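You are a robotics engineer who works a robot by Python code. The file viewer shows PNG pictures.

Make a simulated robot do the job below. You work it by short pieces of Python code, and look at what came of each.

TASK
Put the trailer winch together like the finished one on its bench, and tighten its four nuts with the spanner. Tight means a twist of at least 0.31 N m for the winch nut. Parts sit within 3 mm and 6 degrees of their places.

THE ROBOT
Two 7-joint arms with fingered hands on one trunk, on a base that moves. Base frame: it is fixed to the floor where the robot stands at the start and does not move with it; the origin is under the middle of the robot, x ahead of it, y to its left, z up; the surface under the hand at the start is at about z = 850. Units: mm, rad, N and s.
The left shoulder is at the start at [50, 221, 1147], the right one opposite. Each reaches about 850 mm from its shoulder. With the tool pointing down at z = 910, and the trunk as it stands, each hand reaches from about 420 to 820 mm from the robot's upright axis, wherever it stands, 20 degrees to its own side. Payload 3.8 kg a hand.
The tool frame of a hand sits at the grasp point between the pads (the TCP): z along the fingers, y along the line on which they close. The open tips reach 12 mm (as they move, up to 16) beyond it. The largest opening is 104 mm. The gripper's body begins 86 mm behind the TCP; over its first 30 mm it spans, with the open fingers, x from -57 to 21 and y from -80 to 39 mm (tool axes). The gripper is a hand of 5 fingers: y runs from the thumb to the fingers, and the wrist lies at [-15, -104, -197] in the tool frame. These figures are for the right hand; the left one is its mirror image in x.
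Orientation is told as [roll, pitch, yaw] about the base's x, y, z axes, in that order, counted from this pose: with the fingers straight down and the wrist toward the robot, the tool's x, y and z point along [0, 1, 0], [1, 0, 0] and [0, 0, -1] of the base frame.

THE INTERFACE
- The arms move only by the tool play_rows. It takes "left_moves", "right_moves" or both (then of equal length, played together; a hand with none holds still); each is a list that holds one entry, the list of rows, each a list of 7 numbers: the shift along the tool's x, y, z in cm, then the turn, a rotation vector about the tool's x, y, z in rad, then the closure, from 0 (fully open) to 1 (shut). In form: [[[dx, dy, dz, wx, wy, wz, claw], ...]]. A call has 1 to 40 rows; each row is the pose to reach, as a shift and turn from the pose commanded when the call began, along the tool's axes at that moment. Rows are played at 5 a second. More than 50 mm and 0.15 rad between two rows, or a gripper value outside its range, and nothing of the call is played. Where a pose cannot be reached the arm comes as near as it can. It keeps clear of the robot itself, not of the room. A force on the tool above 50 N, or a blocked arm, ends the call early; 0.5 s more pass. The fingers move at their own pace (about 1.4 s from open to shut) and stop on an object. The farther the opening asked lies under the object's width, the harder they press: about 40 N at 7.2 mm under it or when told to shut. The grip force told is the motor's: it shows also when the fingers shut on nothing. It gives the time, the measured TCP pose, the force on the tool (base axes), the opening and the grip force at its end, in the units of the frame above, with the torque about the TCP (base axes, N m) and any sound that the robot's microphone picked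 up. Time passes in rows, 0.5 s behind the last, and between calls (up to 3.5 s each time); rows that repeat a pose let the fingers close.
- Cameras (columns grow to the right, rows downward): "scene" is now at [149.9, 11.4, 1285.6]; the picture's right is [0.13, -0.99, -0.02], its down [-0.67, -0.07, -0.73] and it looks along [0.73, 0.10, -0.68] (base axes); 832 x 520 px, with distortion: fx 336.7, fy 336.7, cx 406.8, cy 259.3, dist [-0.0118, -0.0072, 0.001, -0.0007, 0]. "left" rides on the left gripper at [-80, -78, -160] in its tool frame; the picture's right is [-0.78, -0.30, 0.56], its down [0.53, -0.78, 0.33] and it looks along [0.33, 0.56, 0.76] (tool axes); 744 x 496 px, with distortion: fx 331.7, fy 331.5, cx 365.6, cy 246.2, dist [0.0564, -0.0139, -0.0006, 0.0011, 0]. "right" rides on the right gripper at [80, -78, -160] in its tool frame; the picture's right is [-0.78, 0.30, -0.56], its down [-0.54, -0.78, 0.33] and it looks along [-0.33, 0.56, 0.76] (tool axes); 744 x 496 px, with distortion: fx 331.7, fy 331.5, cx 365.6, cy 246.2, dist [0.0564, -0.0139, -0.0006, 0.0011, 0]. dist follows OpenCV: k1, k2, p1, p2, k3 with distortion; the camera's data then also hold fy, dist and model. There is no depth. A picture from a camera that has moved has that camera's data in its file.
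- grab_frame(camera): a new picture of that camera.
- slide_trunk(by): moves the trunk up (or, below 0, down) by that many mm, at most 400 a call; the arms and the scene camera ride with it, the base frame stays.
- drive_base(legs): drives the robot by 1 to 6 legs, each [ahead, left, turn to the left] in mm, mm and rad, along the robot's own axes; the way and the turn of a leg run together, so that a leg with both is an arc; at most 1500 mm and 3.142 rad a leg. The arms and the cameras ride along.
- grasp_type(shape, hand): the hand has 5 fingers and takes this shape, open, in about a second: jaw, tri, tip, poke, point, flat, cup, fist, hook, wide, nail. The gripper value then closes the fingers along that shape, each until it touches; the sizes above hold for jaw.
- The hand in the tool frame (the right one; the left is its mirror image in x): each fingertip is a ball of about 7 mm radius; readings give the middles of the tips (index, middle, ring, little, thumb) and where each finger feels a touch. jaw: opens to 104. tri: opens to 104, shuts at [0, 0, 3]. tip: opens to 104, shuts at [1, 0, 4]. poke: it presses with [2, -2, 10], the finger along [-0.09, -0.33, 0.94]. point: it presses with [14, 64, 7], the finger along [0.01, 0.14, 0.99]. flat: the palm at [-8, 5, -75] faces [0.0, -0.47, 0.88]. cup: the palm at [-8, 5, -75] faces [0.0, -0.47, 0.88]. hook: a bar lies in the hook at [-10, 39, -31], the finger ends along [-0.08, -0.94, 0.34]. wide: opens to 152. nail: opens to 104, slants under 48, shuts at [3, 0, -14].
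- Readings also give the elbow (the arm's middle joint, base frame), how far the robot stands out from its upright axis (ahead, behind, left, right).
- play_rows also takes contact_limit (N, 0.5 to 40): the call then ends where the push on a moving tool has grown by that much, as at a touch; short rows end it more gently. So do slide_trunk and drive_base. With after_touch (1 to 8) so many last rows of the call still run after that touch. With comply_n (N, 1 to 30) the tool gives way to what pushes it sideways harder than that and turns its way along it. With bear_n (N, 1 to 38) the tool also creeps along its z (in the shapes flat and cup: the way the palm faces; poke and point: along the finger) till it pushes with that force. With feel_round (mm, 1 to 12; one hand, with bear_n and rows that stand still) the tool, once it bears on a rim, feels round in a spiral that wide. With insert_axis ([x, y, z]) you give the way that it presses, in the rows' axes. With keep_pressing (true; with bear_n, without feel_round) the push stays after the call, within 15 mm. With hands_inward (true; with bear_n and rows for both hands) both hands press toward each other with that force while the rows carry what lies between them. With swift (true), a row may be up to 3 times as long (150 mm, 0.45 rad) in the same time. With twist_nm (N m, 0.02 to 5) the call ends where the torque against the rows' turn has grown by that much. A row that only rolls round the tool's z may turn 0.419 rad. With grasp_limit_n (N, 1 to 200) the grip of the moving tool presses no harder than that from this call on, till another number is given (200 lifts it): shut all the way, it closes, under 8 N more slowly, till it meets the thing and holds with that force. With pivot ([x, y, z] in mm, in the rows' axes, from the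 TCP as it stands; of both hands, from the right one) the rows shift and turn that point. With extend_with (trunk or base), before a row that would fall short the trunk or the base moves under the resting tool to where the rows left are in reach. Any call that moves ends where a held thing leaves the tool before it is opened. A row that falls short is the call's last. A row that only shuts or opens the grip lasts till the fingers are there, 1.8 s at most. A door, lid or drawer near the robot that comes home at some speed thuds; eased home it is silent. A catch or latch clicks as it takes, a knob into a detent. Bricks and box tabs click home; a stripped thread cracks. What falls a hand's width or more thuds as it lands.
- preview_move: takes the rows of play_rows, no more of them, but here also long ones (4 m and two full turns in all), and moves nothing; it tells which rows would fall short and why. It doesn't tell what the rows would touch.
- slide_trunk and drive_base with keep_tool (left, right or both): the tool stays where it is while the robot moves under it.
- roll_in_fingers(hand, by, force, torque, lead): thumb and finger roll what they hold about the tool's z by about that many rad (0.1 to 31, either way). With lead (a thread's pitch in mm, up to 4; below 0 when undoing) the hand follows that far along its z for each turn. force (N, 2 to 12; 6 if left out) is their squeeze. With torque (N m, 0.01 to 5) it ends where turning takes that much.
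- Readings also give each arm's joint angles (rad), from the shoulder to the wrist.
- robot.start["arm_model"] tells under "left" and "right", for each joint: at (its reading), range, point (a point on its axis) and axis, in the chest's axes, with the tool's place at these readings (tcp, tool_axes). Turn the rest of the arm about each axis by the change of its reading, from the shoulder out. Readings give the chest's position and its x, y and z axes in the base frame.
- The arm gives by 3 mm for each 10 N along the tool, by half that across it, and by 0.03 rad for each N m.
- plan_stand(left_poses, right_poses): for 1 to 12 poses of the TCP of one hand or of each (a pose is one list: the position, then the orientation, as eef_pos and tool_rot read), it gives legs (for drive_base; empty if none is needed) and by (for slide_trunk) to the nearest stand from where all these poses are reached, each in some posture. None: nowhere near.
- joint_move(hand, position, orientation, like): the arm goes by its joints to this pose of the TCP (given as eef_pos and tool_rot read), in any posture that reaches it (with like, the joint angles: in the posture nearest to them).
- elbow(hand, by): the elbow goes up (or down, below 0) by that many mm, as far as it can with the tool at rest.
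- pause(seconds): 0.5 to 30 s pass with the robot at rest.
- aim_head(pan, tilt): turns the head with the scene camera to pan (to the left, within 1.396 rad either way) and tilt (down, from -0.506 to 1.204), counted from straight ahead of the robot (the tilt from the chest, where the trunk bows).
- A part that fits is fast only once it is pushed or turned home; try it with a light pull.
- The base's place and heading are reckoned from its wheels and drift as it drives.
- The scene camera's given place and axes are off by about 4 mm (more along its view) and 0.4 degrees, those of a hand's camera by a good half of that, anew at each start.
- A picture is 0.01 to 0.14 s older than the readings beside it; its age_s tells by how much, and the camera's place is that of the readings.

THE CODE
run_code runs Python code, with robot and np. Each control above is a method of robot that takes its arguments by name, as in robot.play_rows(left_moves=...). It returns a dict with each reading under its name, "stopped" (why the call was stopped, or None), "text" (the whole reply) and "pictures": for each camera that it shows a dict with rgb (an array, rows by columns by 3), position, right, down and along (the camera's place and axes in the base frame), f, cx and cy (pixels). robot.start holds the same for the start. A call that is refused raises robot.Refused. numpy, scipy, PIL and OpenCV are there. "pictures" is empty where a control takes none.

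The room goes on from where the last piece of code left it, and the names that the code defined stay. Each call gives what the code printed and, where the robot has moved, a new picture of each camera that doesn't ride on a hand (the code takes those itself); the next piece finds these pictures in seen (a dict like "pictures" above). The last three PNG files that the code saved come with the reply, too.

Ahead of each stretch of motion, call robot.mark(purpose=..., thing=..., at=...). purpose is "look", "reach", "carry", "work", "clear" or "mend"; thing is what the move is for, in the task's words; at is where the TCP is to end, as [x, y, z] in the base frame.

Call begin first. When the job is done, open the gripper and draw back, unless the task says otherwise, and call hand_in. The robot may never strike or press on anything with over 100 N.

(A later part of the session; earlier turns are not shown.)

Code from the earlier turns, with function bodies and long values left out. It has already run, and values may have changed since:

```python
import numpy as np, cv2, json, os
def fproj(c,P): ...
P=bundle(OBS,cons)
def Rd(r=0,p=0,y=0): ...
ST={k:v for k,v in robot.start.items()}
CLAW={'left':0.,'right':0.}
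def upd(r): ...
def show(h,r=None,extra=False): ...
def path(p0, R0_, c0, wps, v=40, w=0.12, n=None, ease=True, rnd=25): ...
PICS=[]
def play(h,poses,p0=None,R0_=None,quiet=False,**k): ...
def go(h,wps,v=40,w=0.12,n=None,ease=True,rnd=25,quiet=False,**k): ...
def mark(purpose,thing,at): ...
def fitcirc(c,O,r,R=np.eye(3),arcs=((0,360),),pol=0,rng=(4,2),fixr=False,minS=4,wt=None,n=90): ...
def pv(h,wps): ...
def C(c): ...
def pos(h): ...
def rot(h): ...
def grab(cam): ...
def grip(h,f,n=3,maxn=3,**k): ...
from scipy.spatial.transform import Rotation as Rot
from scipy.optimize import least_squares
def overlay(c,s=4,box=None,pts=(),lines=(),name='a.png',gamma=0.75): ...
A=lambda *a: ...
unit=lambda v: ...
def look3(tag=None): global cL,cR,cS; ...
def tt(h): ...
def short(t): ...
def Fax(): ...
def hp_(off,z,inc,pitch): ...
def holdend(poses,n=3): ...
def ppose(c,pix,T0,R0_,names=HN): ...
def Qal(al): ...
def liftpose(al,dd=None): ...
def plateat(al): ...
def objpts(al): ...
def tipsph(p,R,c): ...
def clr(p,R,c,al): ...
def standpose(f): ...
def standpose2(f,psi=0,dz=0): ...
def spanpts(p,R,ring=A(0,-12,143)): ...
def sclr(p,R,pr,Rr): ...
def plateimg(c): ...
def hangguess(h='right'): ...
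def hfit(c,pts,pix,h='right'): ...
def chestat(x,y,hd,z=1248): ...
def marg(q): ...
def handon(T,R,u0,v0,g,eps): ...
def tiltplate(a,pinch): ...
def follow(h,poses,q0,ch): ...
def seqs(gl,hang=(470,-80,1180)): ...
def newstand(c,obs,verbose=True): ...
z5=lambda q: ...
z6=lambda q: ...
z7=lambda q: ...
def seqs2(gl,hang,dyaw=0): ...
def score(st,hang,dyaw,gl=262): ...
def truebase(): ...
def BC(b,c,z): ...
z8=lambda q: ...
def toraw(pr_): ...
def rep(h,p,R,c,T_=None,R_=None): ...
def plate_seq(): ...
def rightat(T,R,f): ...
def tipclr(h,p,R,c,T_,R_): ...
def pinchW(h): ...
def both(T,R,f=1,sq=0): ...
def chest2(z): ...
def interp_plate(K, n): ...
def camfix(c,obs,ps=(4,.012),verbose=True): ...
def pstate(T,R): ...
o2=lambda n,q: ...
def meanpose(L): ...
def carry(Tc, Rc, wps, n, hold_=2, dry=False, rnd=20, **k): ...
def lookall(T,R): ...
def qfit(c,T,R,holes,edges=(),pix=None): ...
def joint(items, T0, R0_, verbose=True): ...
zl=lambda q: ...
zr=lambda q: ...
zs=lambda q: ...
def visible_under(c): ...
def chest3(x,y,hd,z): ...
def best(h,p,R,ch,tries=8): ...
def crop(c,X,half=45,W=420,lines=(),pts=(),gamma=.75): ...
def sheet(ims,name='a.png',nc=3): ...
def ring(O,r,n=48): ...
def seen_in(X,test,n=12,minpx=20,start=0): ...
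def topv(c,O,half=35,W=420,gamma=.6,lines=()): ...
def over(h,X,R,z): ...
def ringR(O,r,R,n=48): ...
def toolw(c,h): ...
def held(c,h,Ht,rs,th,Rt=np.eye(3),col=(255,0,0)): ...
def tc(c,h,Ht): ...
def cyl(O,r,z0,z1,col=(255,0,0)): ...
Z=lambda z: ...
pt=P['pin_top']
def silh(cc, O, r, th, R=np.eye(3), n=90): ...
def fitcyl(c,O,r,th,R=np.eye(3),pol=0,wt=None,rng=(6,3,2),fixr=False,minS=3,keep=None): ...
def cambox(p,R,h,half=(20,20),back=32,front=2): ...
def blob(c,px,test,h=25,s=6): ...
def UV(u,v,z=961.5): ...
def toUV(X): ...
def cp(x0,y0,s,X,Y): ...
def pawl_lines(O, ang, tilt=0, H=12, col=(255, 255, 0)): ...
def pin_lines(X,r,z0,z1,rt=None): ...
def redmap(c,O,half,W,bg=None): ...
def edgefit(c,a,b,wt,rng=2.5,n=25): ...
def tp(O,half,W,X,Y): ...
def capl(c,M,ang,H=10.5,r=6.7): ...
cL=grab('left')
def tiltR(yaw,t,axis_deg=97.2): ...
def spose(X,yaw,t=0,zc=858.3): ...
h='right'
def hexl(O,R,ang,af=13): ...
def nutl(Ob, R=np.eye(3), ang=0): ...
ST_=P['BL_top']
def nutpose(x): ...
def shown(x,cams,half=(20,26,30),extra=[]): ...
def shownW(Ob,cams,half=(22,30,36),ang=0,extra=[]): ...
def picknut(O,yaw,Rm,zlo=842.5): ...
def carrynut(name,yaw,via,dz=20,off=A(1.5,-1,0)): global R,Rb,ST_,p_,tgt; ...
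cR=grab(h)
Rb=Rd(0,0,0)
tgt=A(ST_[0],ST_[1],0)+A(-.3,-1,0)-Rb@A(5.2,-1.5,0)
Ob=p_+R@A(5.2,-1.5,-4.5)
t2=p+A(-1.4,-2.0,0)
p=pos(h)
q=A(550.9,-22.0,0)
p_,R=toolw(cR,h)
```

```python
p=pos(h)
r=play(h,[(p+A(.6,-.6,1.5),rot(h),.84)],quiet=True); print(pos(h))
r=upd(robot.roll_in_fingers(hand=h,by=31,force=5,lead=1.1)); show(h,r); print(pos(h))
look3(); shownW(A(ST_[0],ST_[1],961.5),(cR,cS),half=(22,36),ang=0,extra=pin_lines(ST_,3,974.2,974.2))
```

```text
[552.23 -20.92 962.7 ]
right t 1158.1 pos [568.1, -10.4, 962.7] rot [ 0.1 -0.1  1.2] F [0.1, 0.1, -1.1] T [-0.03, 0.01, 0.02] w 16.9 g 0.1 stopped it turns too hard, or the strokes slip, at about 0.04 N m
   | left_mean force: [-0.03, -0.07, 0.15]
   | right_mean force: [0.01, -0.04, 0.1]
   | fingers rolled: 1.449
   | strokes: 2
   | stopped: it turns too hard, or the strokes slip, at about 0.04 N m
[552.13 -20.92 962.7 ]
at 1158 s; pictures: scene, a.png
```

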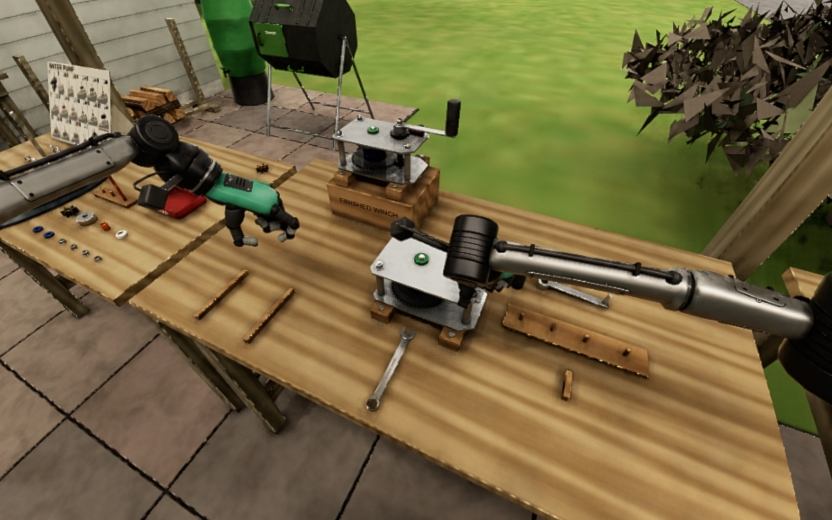

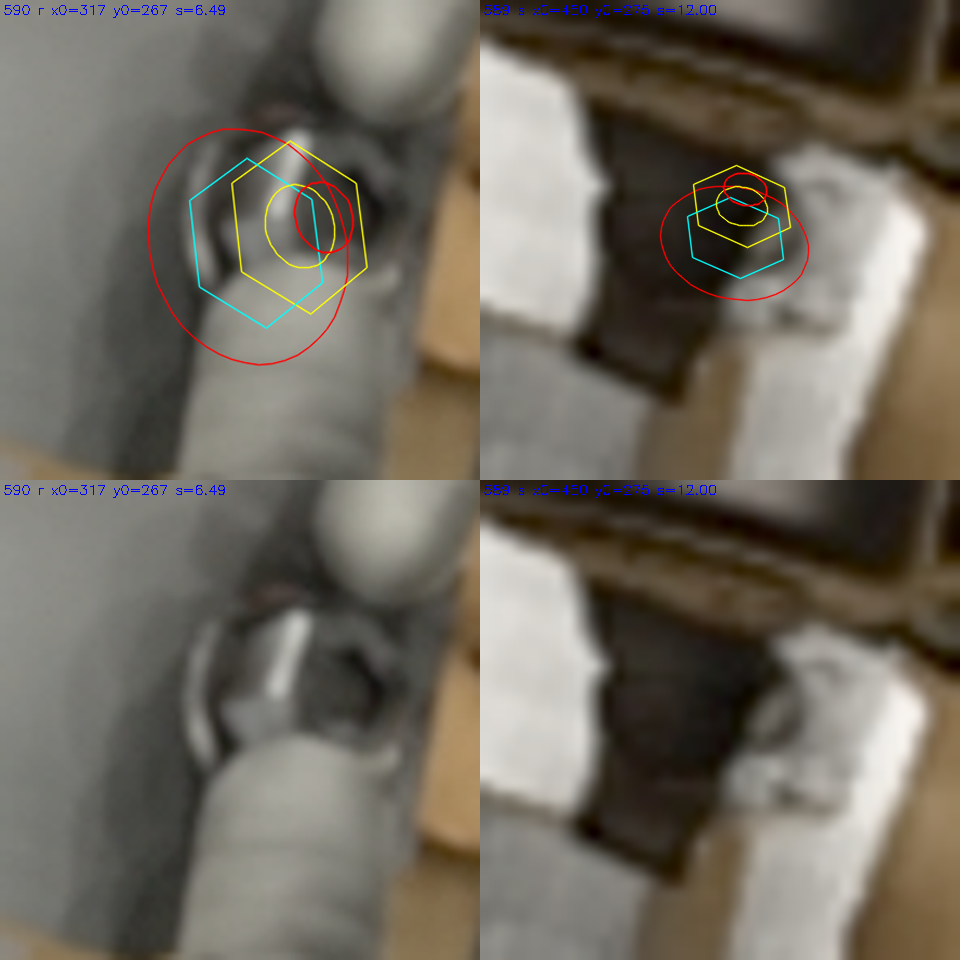

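```python
p=pos(h)
r=play(h,[(p+A(-1.3,0,-.7),rot(h),.84)],quiet=True); print(pos(h))
r=upd(robot.roll_in_fingers(hand=h,by=4,force=5,lead=1.1)); show(h,r); print(pos(h))
look3(); shownW(A(ST_[0],ST_[1],965.5),(cR,cS),half=(22,36),ang=0,extra=pin_lines(ST_,3,974.2,974.2))
```

```text
[548.73 -20.87 963.3 ]
right t 1173.5 pos [565.9, -9.4, 960.7] rot [ 0.1 -0.1  1.2] F [-0.6, -0.6, 0.6] T [0.02, 0.02, 0.0] w 16.1 g 0.1 stopped None
   | left_mean force: [0.0, 0.02, -0.04]
   | right_mean force: [1.77, 0.44, 0.05]
   | fingers rolled: 3.962
   | strokes: 6
[549.94 -19.88 960.7 ]
at 1173 s; pictures: scene, a.png
```

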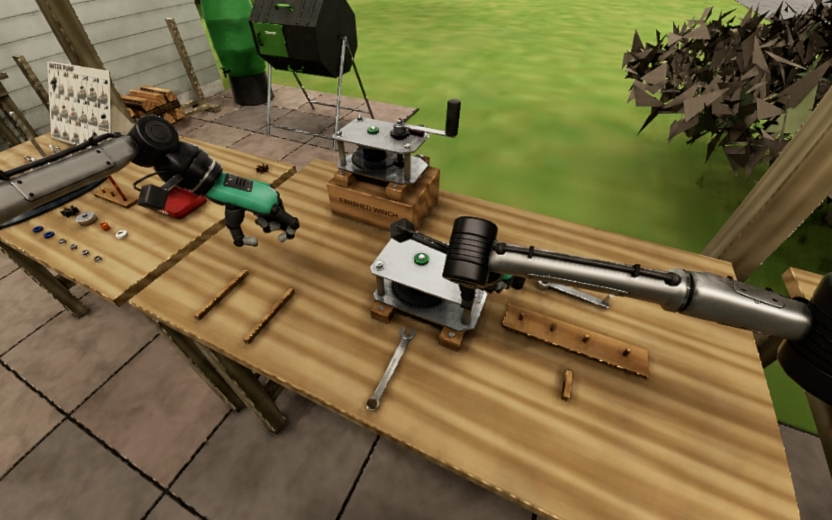

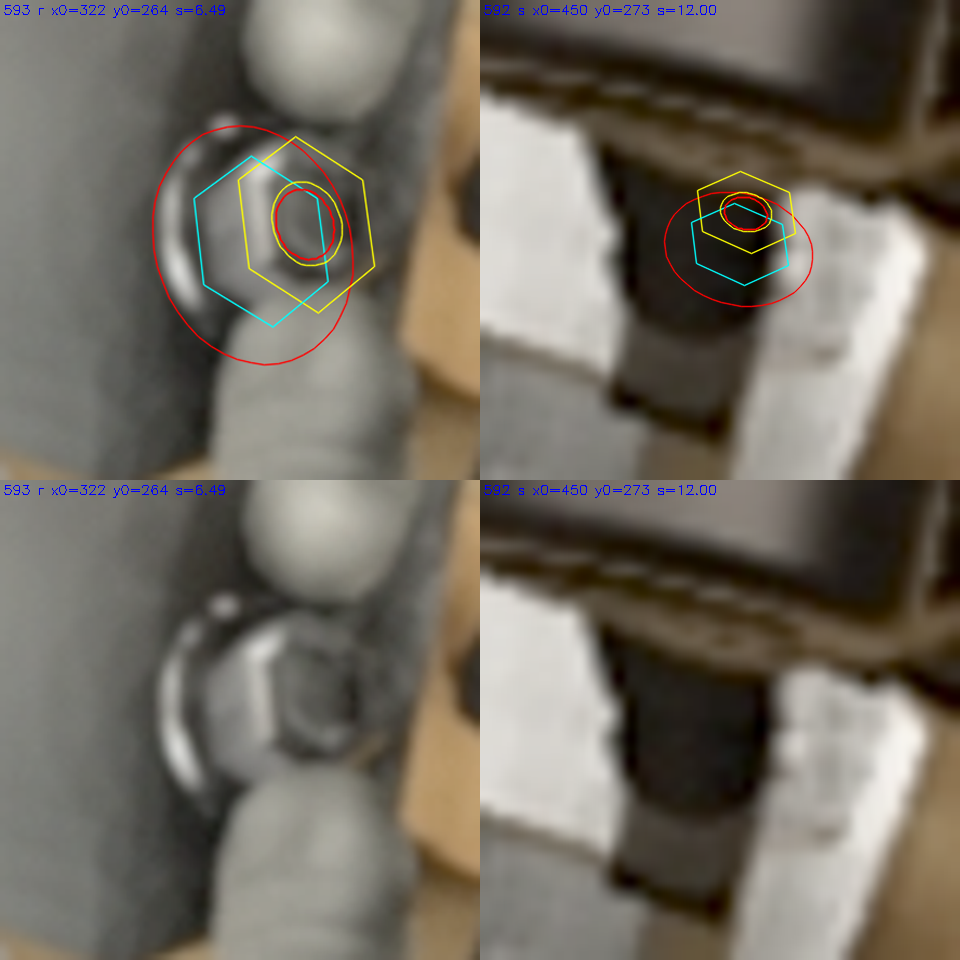

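```python
r=upd(robot.roll_in_fingers(hand=h,by=25,force=5,lead=1.1)); show(h,r); print(pos(h))
look3(); shownW(A(ST_[0],ST_[1],961.5),(cR,cS),half=(22,36),ang=0,extra=pin_lines(ST_,3,974.2,974.2))
```

```text
right t 1211.5 pos [565.8, -9.9, 959.3] rot [ 0.1 -0.1  1.2] F [-0.1, -0.5, 0.5] T [0.0, -0.01, -0.04] w 19.1 g 0.0 stopped it turns too hard, or the strokes slip, at about 0.09 N m
   | left_mean force: [-0.29, -0.26, 0.01]
   | right_mean force: [1.12, 0.11, 0.18]
   | fingers rolled: 12.793
   | strokes: 18
   | stopped: it turns too hard, or the strokes slip, at about 0.09 N m
[549.83 -20.38 959.3 ]
at 1211 s; pictures: scene, a.png
```

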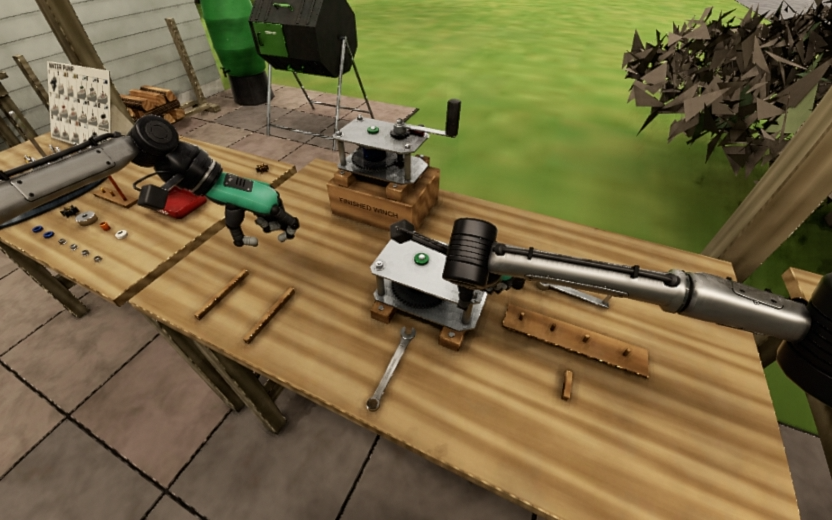

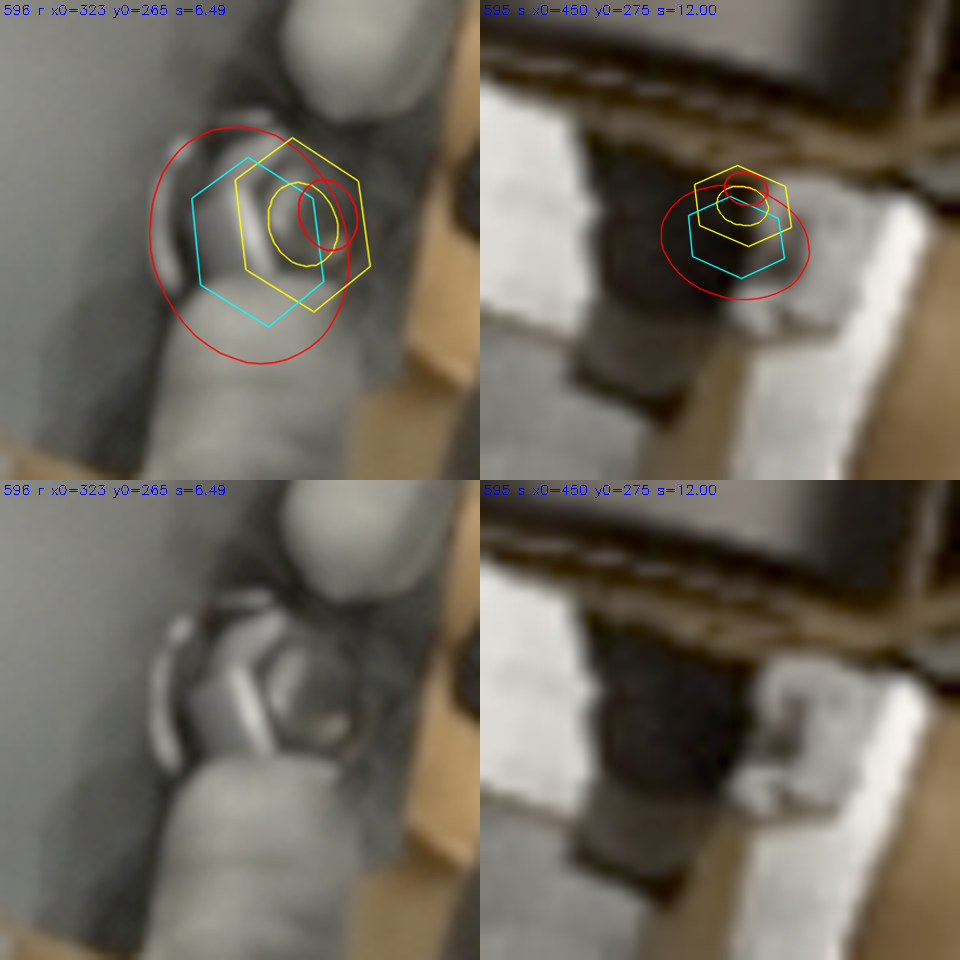

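```python
p=pos(h); R=rot(h); CLAW[h]=.82
Xh=P['crankhub']; dC=unit(A(*(P['crankpin']-Xh)[:2],0)); yawC=np.degrees(np.arctan2(dC[1],dC[0]))+90; print(yawC)
Rk=Rot.from_rotvec(np.radians(5.5)*Rd(0,0,yawC)[:,1]).as_matrix()@Rd(0,0,yawC); print(Rk[:,0])
G=Xh+32*dC; G[2]=905
wps=[(p+A(5,-15,55),None,.6),(A(670,-135,1000),Rd(0,0,yawC),.2),(G+A(-5,0,45),Rk,0)]
print(short(pv(h,[(w[0],w[1] if w[1] is not None else R) for w in wps]+[(G-A(0,0,42),Rk)])))
mark('reach','crank',G-A(0,0,38))
rows=[(p+A(0,0,4),R,.8),(p+A(0,0,16),R,.76)]+path(p+A(0,0,16),R,.76,wps,v=38,rnd=35)
r=play(h,rows); upd(robot.grasp_type(shape='tri',hand=h)); CLAW[h]=0
look3(); overlay(C(cR),2,name='a.png'); sheet([topv(cR,Xh+60*dC-A(0,0,5),85,W=700),crop(cS,P['FR_top'],40,W=700)],'b.png',2)
```

```text
8.611999382124779
[-0.15  0.98  0.1 ]
every row is in reach
right t 1214.3 pos [761.3, -134.0, 951.1] rot [5.4 0.1 9.5] F [0.0, -0.1, 0.0] T [-0.03, -0.02, 0.0] w 95.1 g 0.0 stopped None
   | right joints allow a turn about the tool's z of: [1.571, -1.745]
at 1215 s; pictures: scene, a.png, b.png
```

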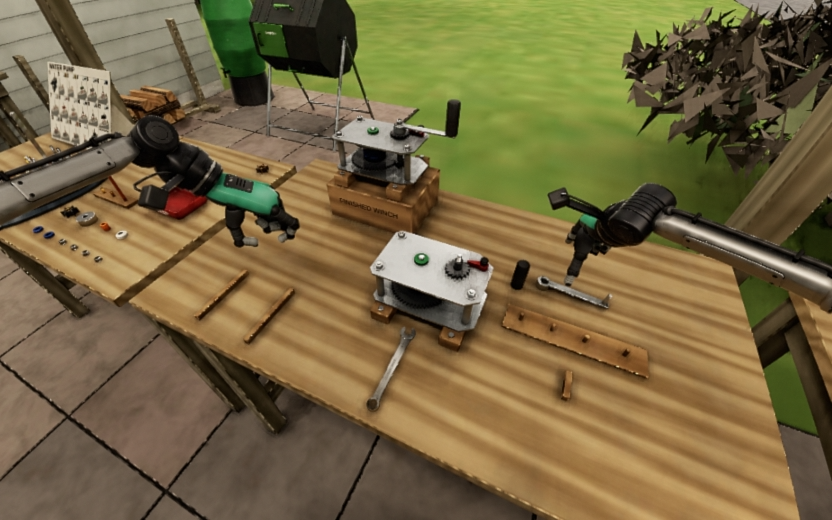

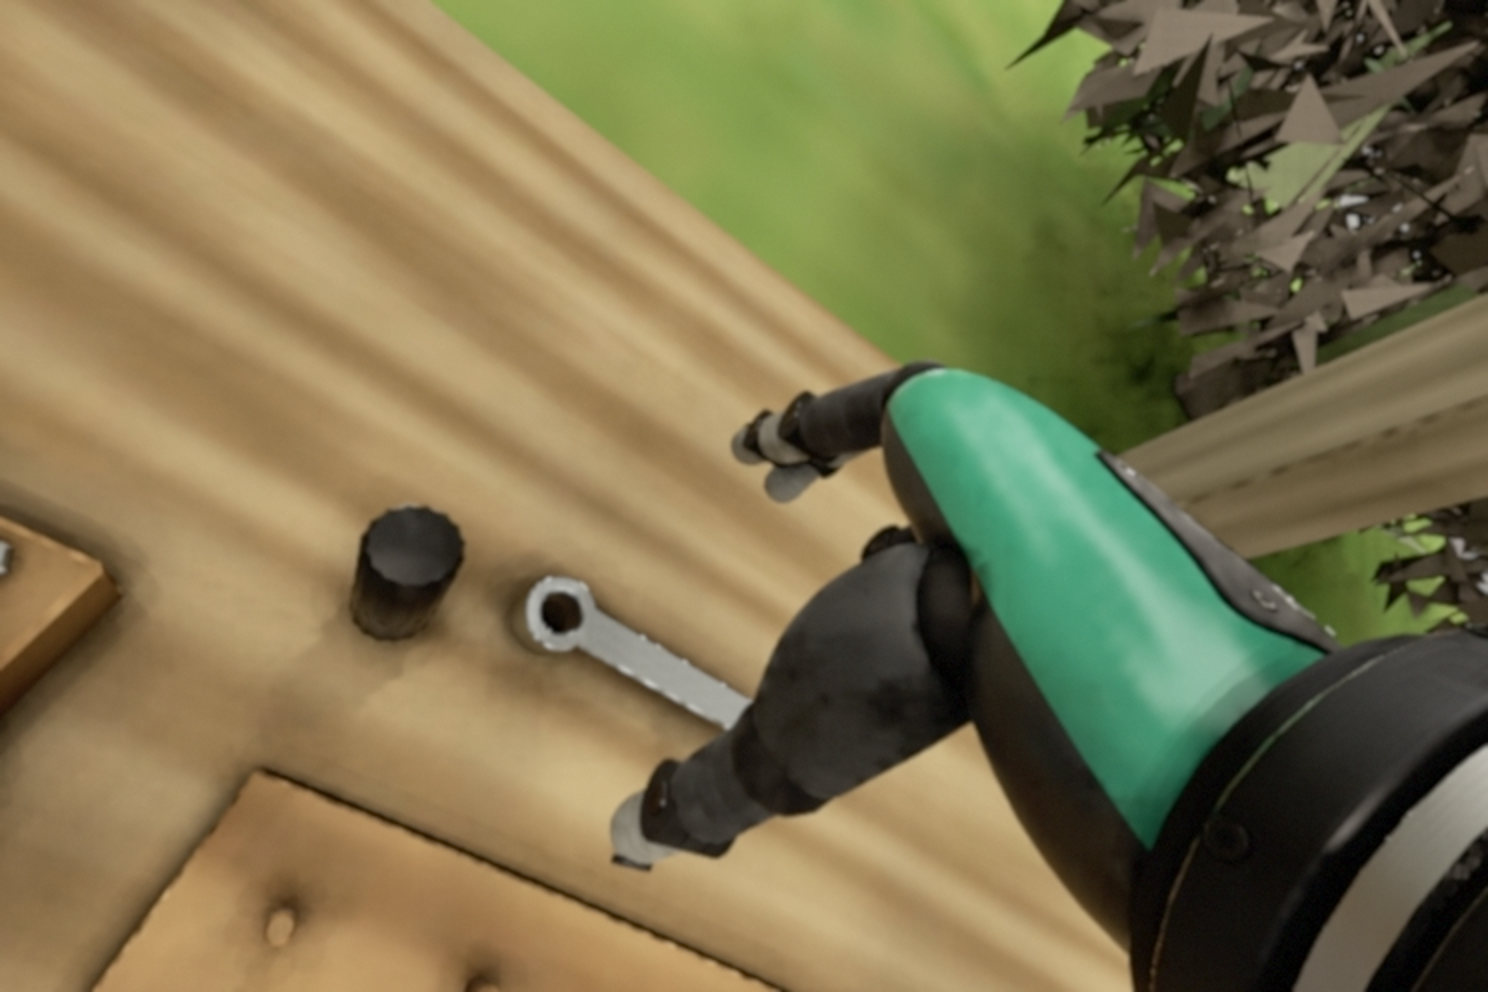

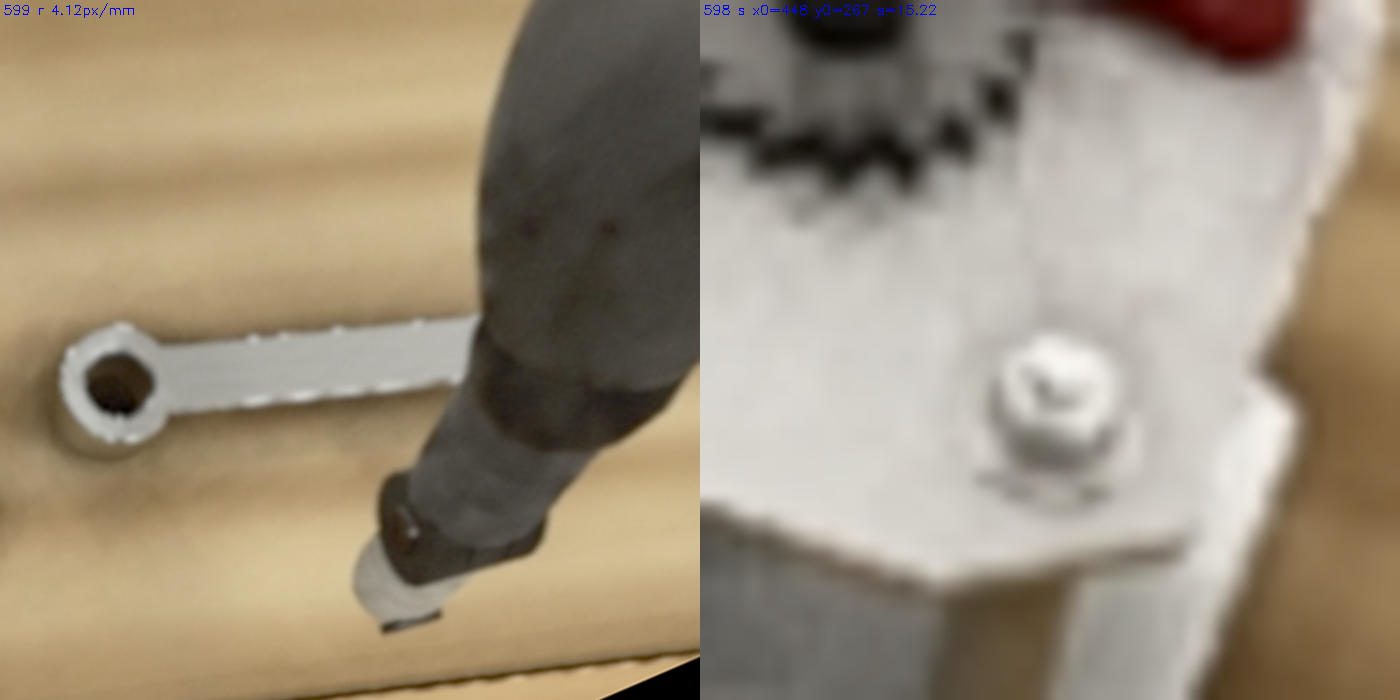

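```python
Rc3=Rk@np.diag([1,-1,-1.])   # x along arm toward hub, z up
for i in (599,431,73,462,459):
    try: print(i,fitcirc(PICS[i],Xh,8.3,R=Rc3,pol=1,rng=(4,2)),fitcirc(PICS[i],Xh,14,R=Rc3,pol=-1,arcs=((-140,140),),rng=(3,2))[:2],C(PICS[i])['position'].round())
    except Exception as e: print(i,e)
def crankl(O,R,col=(255,0,0),H=18,T=6):
    # O hub top centre; R[:,0] toward hub from the arm; R[:,2] up
    out=np.array([[-11.5,8,0],[-133,6,0],[-133,-6,0],[-11.5,-8,0]]); 
    return [(ringR(O,14,R),col),(ringR(O,8.3,R),col),(ringR(O-H*R[:,2],14,R),(0,255,255)),(O+out@R.T,col),(O+(out-[0,0,T])@R.T,(0,255,255)),(ringR(O-125*R[:,0],3.5,R),col),(ringR(O-125*R[:,0]+24*R[:,2],3.5,R),col)]
sheet([crop(PICS[i],Xh+55*dC,90,W=700,lines=crankl(Xh,Rc3)) for i in (599,431,73,574)],nc=2)
```

```text
599 (array([ 744.81, -115.82,  870.76]), np.float64(8.085250676683824), (90, 77, 0.25)) (array([ 744.76, -116.41,  870.7 ]), np.float64(13.67620275463592)) [ 655.  -93. 1118.]
431 (array([ 747.52, -114.98,  870.8 ]), np.float64(8.575347137065588), (84, 70, 0.21)) (array([ 747.67, -114.73,  870.82]), np.float64(13.73329455562808)) [ 807.  -78. 1112.]
73 (array([ 744.47, -113.77,  870.96]), np.float64(8.082383451163517), (90, 78, 0.28)) (array([ 744.7 , -114.06,  870.93]), np.float64(13.712227068350298)) [ 567. -140. 1070.]
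462 (array([ 743.52, -115.71,  870.79]), np.float64(8.172401062860638), (89, 85, 0.18)) (array([ 743.55, -116.07,  870.75]), np.float64(13.59386722556636)) [ 540.  -73. 1125.]
459 (array([ 744.07, -114.58,  870.89]), np.float64(8.100889285164099), (90, 80, 0.26)) (array([ 744.15, -114.87,  870.86]), np.float64(13.635121434077847)) [ 543.  -73. 1179.]
at 1215 s; pictures: a.png
```

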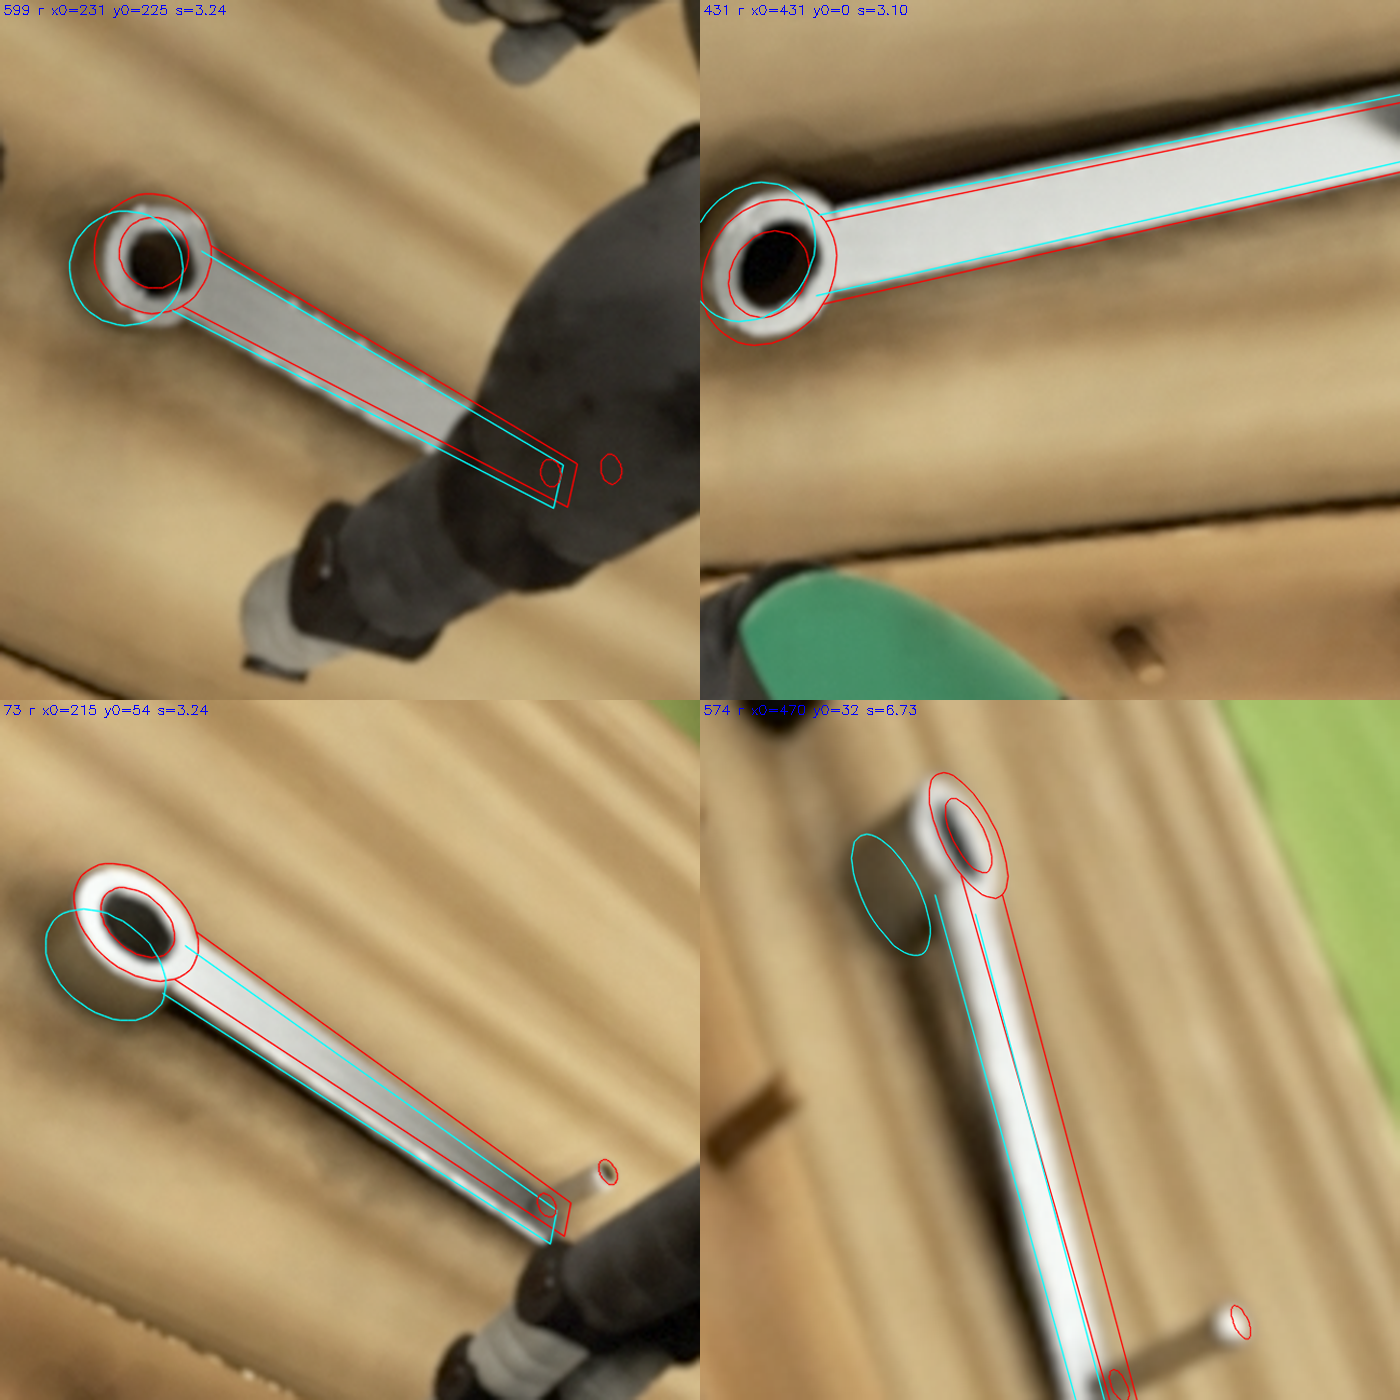

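```python
HUBT=A(746,-116.7,869.5); G=HUBT-33*Rk[:,0]+Rk[:,2]*(3-3.3); print(G)
r=go(h,[(G-Rk[:,2]*35,Rk,.62),(G-Rk[:,2]*8,Rk,.66)],v=20,n=6)
r=play(h,[(G-Rk[:,2]*4,Rk,.66),(G,Rk,.66)],contact_limit=3); print(pos(h),ST[h+'_fingertips'])
cR=grab(h); p_,R=toolw(cR,h); O,rr,s=fitcirc(cR,HUBT,8.2,R=Rc3,pol=1,rng=(5,2)); print(O,rr,s,R.T@(O-p_))
sheet([crop(cR,HUBT+20*dC,50,W=700,lines=crankl(O,Rc3)+[(ringR(p_+R@A(*t),7,R),(0,0,255)) for t in np.array(ST[h+'_fingertips'])[[0,1,4]]])],nc=1)
```

```text
[ 750.92 -149.21  866.64]
right t 1218.9 pos [769.8, -136.4, 873.3] rot [ 5.4 -0.1  9.5] F [0.3, -0.1, -0.4] T [0.0, -0.02, -0.02] w 38.4 g 2.4 stopped None
   | right joints allow a turn about the tool's z of: [1.396, -0.524]
right t 1219.7 pos [768.1, -134.9, 865.9] rot [5.7 0.1 9.4] F [-0.2, -0.1, 0.1] T [-0.03, -0.02, 0.0] w 36.0 g 0.0 stopped None
   | right joints allow a turn about the tool's z of: [1.396, -0.524]
[ 750.33 -148.25  865.9 ] [[9.3, 23.8, 4.2], [-8.4, 25.8, 4.1], [-24.8, -7.6, -55.4], [-36.1, -8.0, -61.8], [0.6, -24.4, 2.7]]
[ 745.25 -114.82  869.69] 8.185009936824692 (89, 61, 0.34) [34.02 -0.04 -0.39]
at 1220 s; pictures: scene, a.png
```

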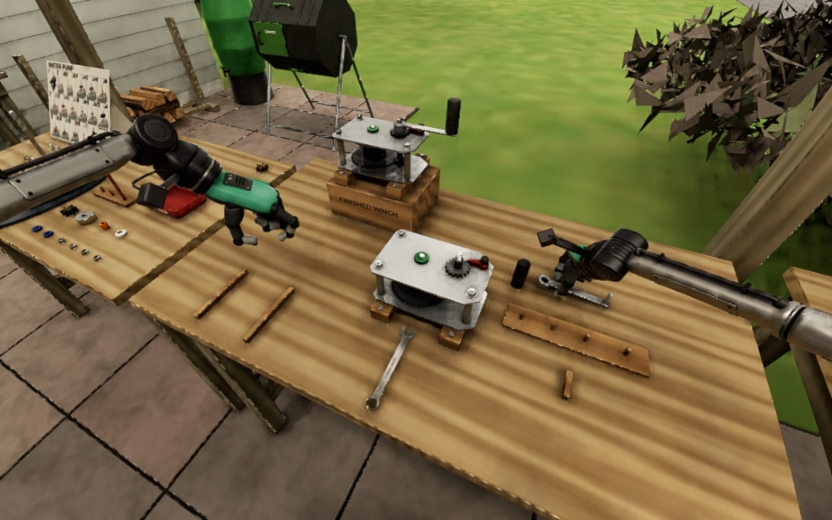

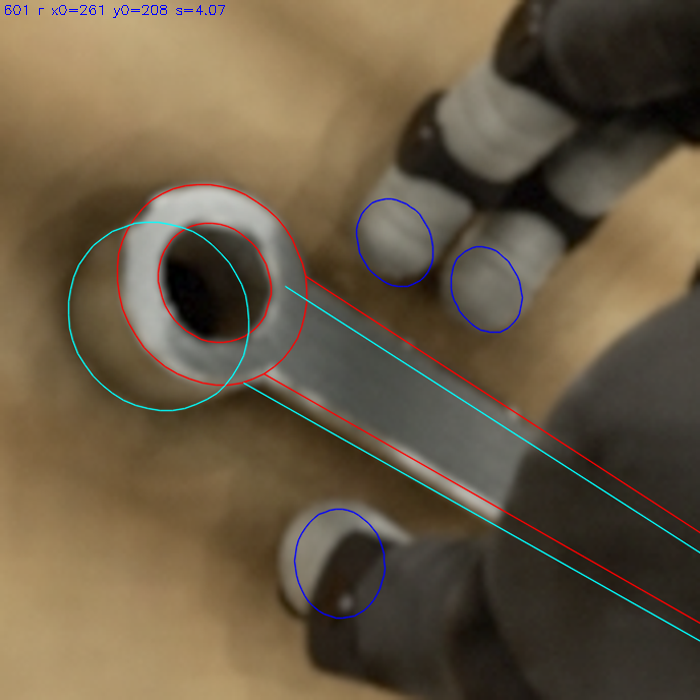

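```python
r=grip(h,16,n=6); print(tt(h))
c0=grab(h); p_,R=toolw(c0,h); O,rr,s=fitcirc(c0,O,8.2,R=Rc3,pol=1,rng=(5,2)); HH0=R.T@(O-p_); print(O,rr,s,HH0)
Rp2=Rd(0,0,7.4); tgt=A(pt[0],pt[1]-.5,0)-Rp2@A(HH0[0],HH0[1],0); tgt[2]=1045; print(tgt)
p=pos(h); R=rot(h)
if ST[h+'_gripper_force']>10:
    mark('carry','crank',tgt-A(0,0,52))
    rows=[(p+A(0,0,dz),R,1) for dz in (3,9,17)]+path(p+A(0,0,17),R,1,[(p+A(-5,-5,100),Rd(0,0,8),1),(A(690,-110,1040),Rp2,1),(tgt+A(15,-15,8),Rp2,1),(tgt,Rp2,1)],v=26,rnd=30)
    r=play(h,rows); print(tt(h),pos(h))
    look3(); p_,R=toolw(cR,h); Rc3=R@np.diag([1,-1,-1.]); Oh=p_+R@HH0
    L=crankl(Oh,Rc3)+pin_lines(pt,8,975,993)+[(ring(pt,3),(255,0,0))]
    sheet([crop(cR,Oh-A(0,10,15),50,W=480,lines=L),crop(cS,Oh+A(8,-50,-10),90,W=480,lines=L),crop(cL,Oh+A(8,-50,-10),90,W=480,lines=L)]); overlay(C(cR),1,name='b.png')
```

```text
right t 1221.8 pos [768.2, -135.3, 865.8] rot [5.7 0.1 9.4] F [0.3, 0.1, 0.6] T [0.0, 0.02, 0.03] w 11.7 g 16.1 stopped None
   | left_mean force: [-0.01, 0.12, -0.01]
   | right_mean force: [0.13, 0.08, 0.03]
   | right_touch: [[8.2, 5.7, 3.7], [-8.2, 5.9, 2.7], -, -, [0.1, -10.0, 1.8]]
   | right joints allow a turn about the tool's z of: [1.396, -0.524]
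   tips [[7.9, 10.7, 3.5], [-8.8, 11.2, 3.9], [-25.1, -7.3, -63.2], [-35.3, -7.2, -68.3], [0.3, -15.1, 2.3]] q [1.143, 0.808, -1.517, 1.335, 0.726, -0.806, 1.222]
[8.2, 5.7, 3.7] [-8.2, 5.9, 2.7] [0.1, -10.0, 1.8]
[ 743.95 -115.27  869.67] 8.268800025459504 (90, 76, 0.27) [34.19 -1.43 -0.45]
[ 591.87   -7.14 1045.  ]
right t 1225.8 pos [609.5, 7.5, 1045.9] rot [-0.1 -0.2  7.8] F [0.1, 0.9, -1.3] T [0.02, 0.01, 0.0] w 11.3 g 15.9 stopped None
   | right_touch: [[9.6, 6.1, 4.5], [-8.3, 5.7, 3.0], -, -, [0.1, -11.0, 2.2]]
   | right joints allow a turn about the tool's z of: [2.094, -2.967]
[9.6, 6.1, 4.5] [-8.3, 5.7, 3.0] [0.1, -11.0, 2.2] [ 593.78   -3.61 1045.9 ]
at 1226 s; pictures: scene, a.png, b.png
```

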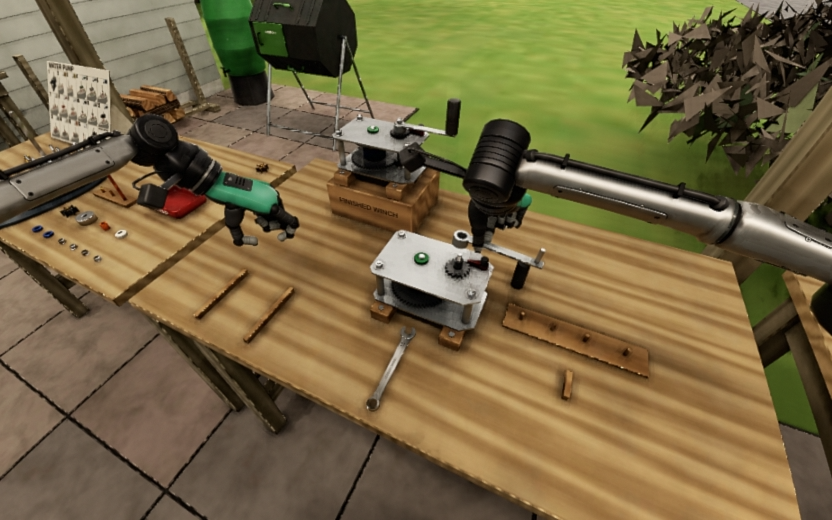

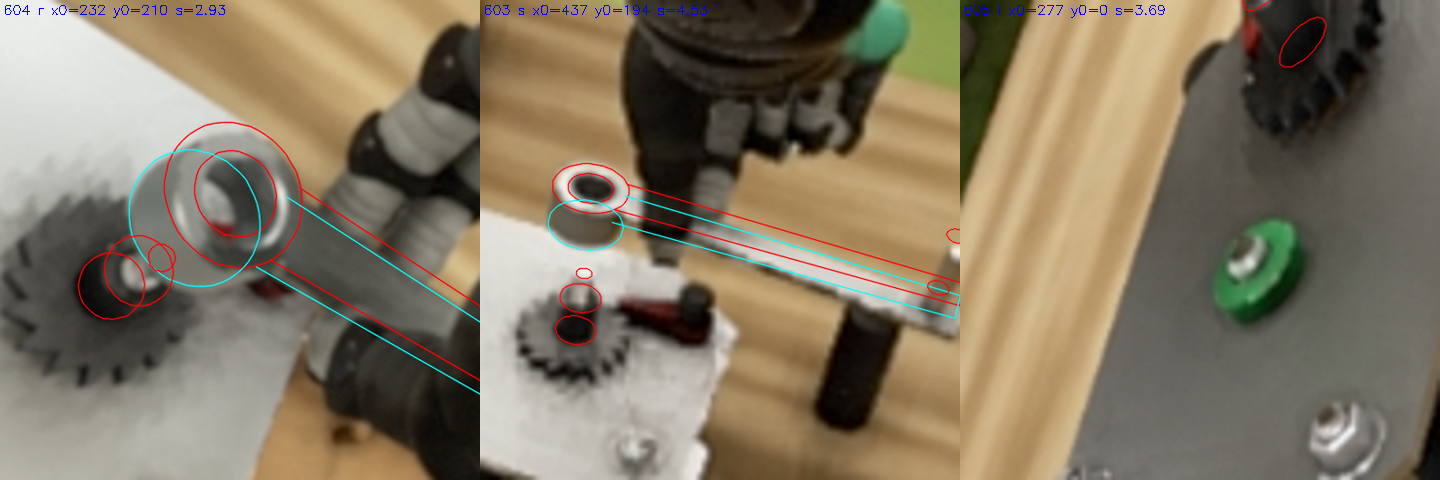

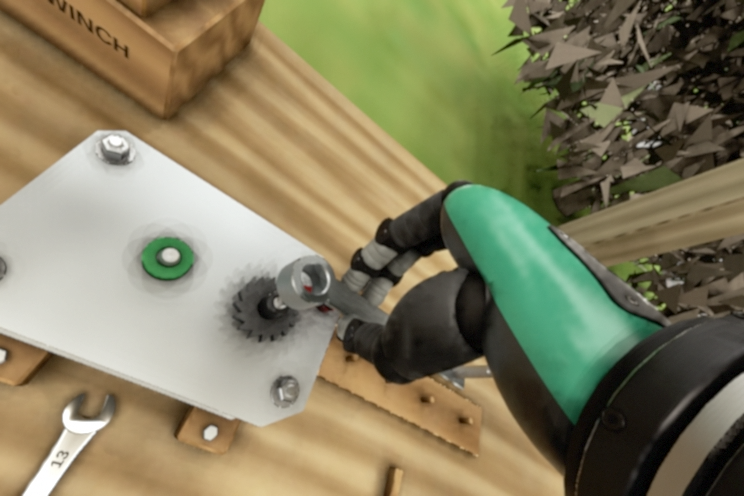

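```python
sheet([crop(cR,Oh-A(0,10,10),32,W=700,gamma=.8),crop(cS,Oh+A(8,-65,-5),85,W=700)],nc=2)
print(fitcirc(cS,Oh,8.3,R=Rc3,pol=1,rng=(3,2)),Oh)
```

```text
(array([ 588.73,   29.35, 1046.32]), np.float64(8.029538319296393), (90, 90, 0.2)) [ 588.17   30.15 1046.31]
at 1226 s; pictures: a.png
```

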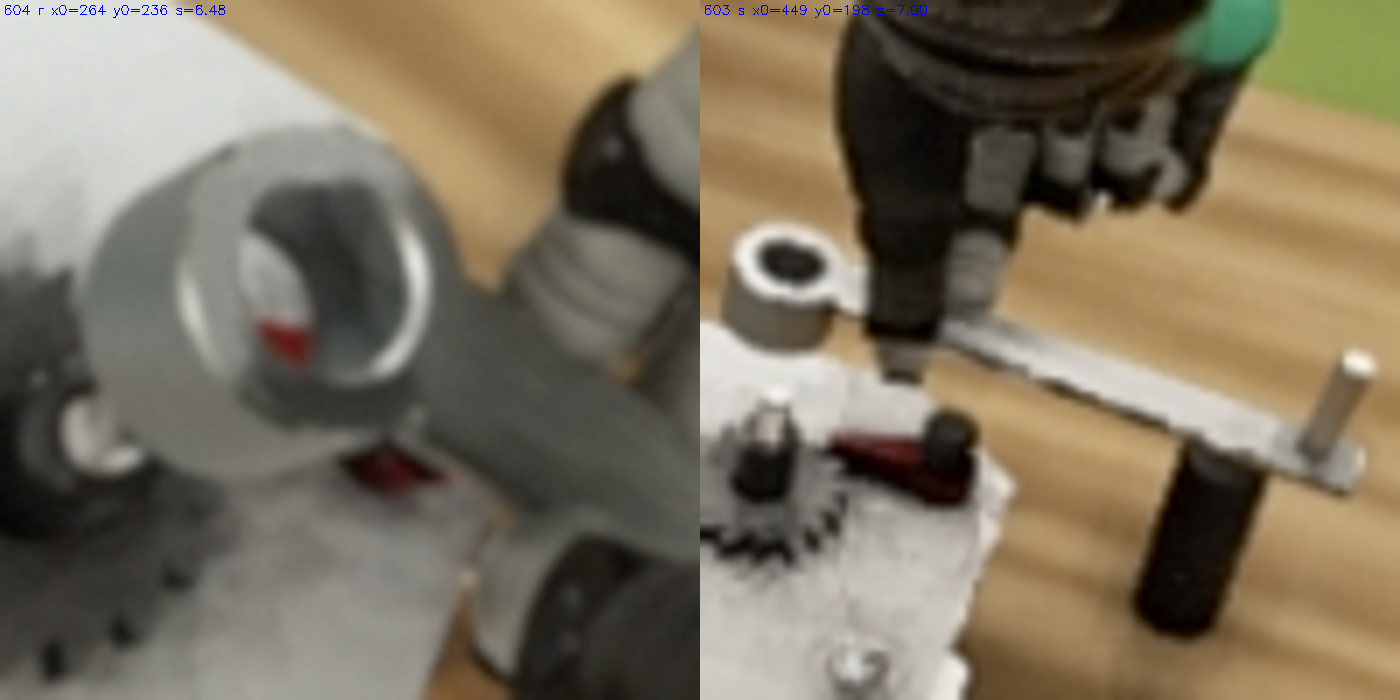

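```python
def crankfit(obsP,obsL,O0,R0,prior=(3,3,3,.1,.1,.1)):
    def pose(x): return O0+R0@x[:3],R0@Rot.from_rotvec(x[3:]).as_matrix()
    def f(x):
        O,R=pose(x); out=[x/np.array(prior)*.3]
        for c,X,q in obsP: out.append(fproj(C(c),O+R@A(*X))[0]-np.array(q))
        for c,Xs,q in obsL:
            pp=fproj(C(c),O+np.array(Xs)@R.T); a,b=pp[:-1],pp[1:]; t=np.clip(((q-a)*(b-a)).sum(1)/((b-a)**2).sum(1),0,1); d=np.linalg.norm(a+t[:,None]*(b-a)-q,axis=1); k=d.argmin()
            e=b[k]-a[k]; out.append([np.cross(e/np.linalg.norm(e),q-a[k])])
        return np.concatenate(out)
    s=least_squares(f,np.zeros(6)); return pose(s.x),s.x,s.fun[6:]
qR=lambda X,Y:np.array(cp(264,236,6.48,X,Y)); qS=lambda X,Y:np.array(cp(449,198,7,X-700,Y))
cb=ring((0,0,-18),13.7,96); ct=ring((0,0,0),13.7,96)
far=[[-11.5,8,0],[-133,6,0]]; near=[[-11.5,-8,-5],[-133,-6,-5]]
print(Rc3.round(2))
if Rc3[0,1]<0: far=[[x,-y,z] for x,y,z in far]; near=[[x,-y,z] for x,y,z in near]
obsP=[(cR,(0,0,0),qR(333,286)),(cS,(0,0,0),qS(790,262)),(cS,(-123,0,25.3),qS(1357,362)),(cS,(-123,0,0),qS(1315,450))]
obsL=[(cR,cb,qR(76,315)),(cR,cb,qR(250,482)),(cR,cb,qR(120,425)),(cR,cb,qR(105,235)),(cR,ct,qR(345,126)),(cR,ct,qR(445,235)),(cR,ct,qR(178,290)),(cR,far,qR(500,303)),(cR,far,qR(690,432)),(cR,near,qR(440,447)),(cR,near,qR(690,560)),(cS,cb,qS(775,352)),(cS,near,qS(1000,368)),(cS,near,qS(1300,482))]
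(Of,Rf),x,res=crankfit(obsP,obsL,Oh,Rc3); print(Of,x[:3].round(1),np.degrees(x[3:]).round(1),res.round(1)); print(Rf.round(3))
L=crankl(Of,Rf,T=5)+pin_lines(pt,8,975,993)+[(ring(pt,3),(255,0,0))]
sheet([crop(cR,Oh-A(0,10,15),36,W=700,lines=L),crop(cS,Oh+A(8,-65,-5),85,W=700,lines=L)],nc=2)
```

```text
[[-0.12 -0.99 -0.  ]
 [ 0.99 -0.12  0.  ]
 [-0.   -0.    1.  ]]
[ 588.79   27.66 1044.05] [-2.5 -0.3 -2.3] [ 5.2 -8.   6.2] [-0.4 -1.2  0.9  1.4 -0.9 -0.3 -1.5 -1.3  0.3  0.6 -0.4 -0.5  1.2  0.4  2.4  2.   3.6 -2.1 -4.1 -1.8 -1.3  1. ]
[[-0.22 -0.97  0.11]
 [ 0.96 -0.23 -0.12]
 [ 0.14  0.08  0.99]]
at 1226 s; pictures: a.png
```

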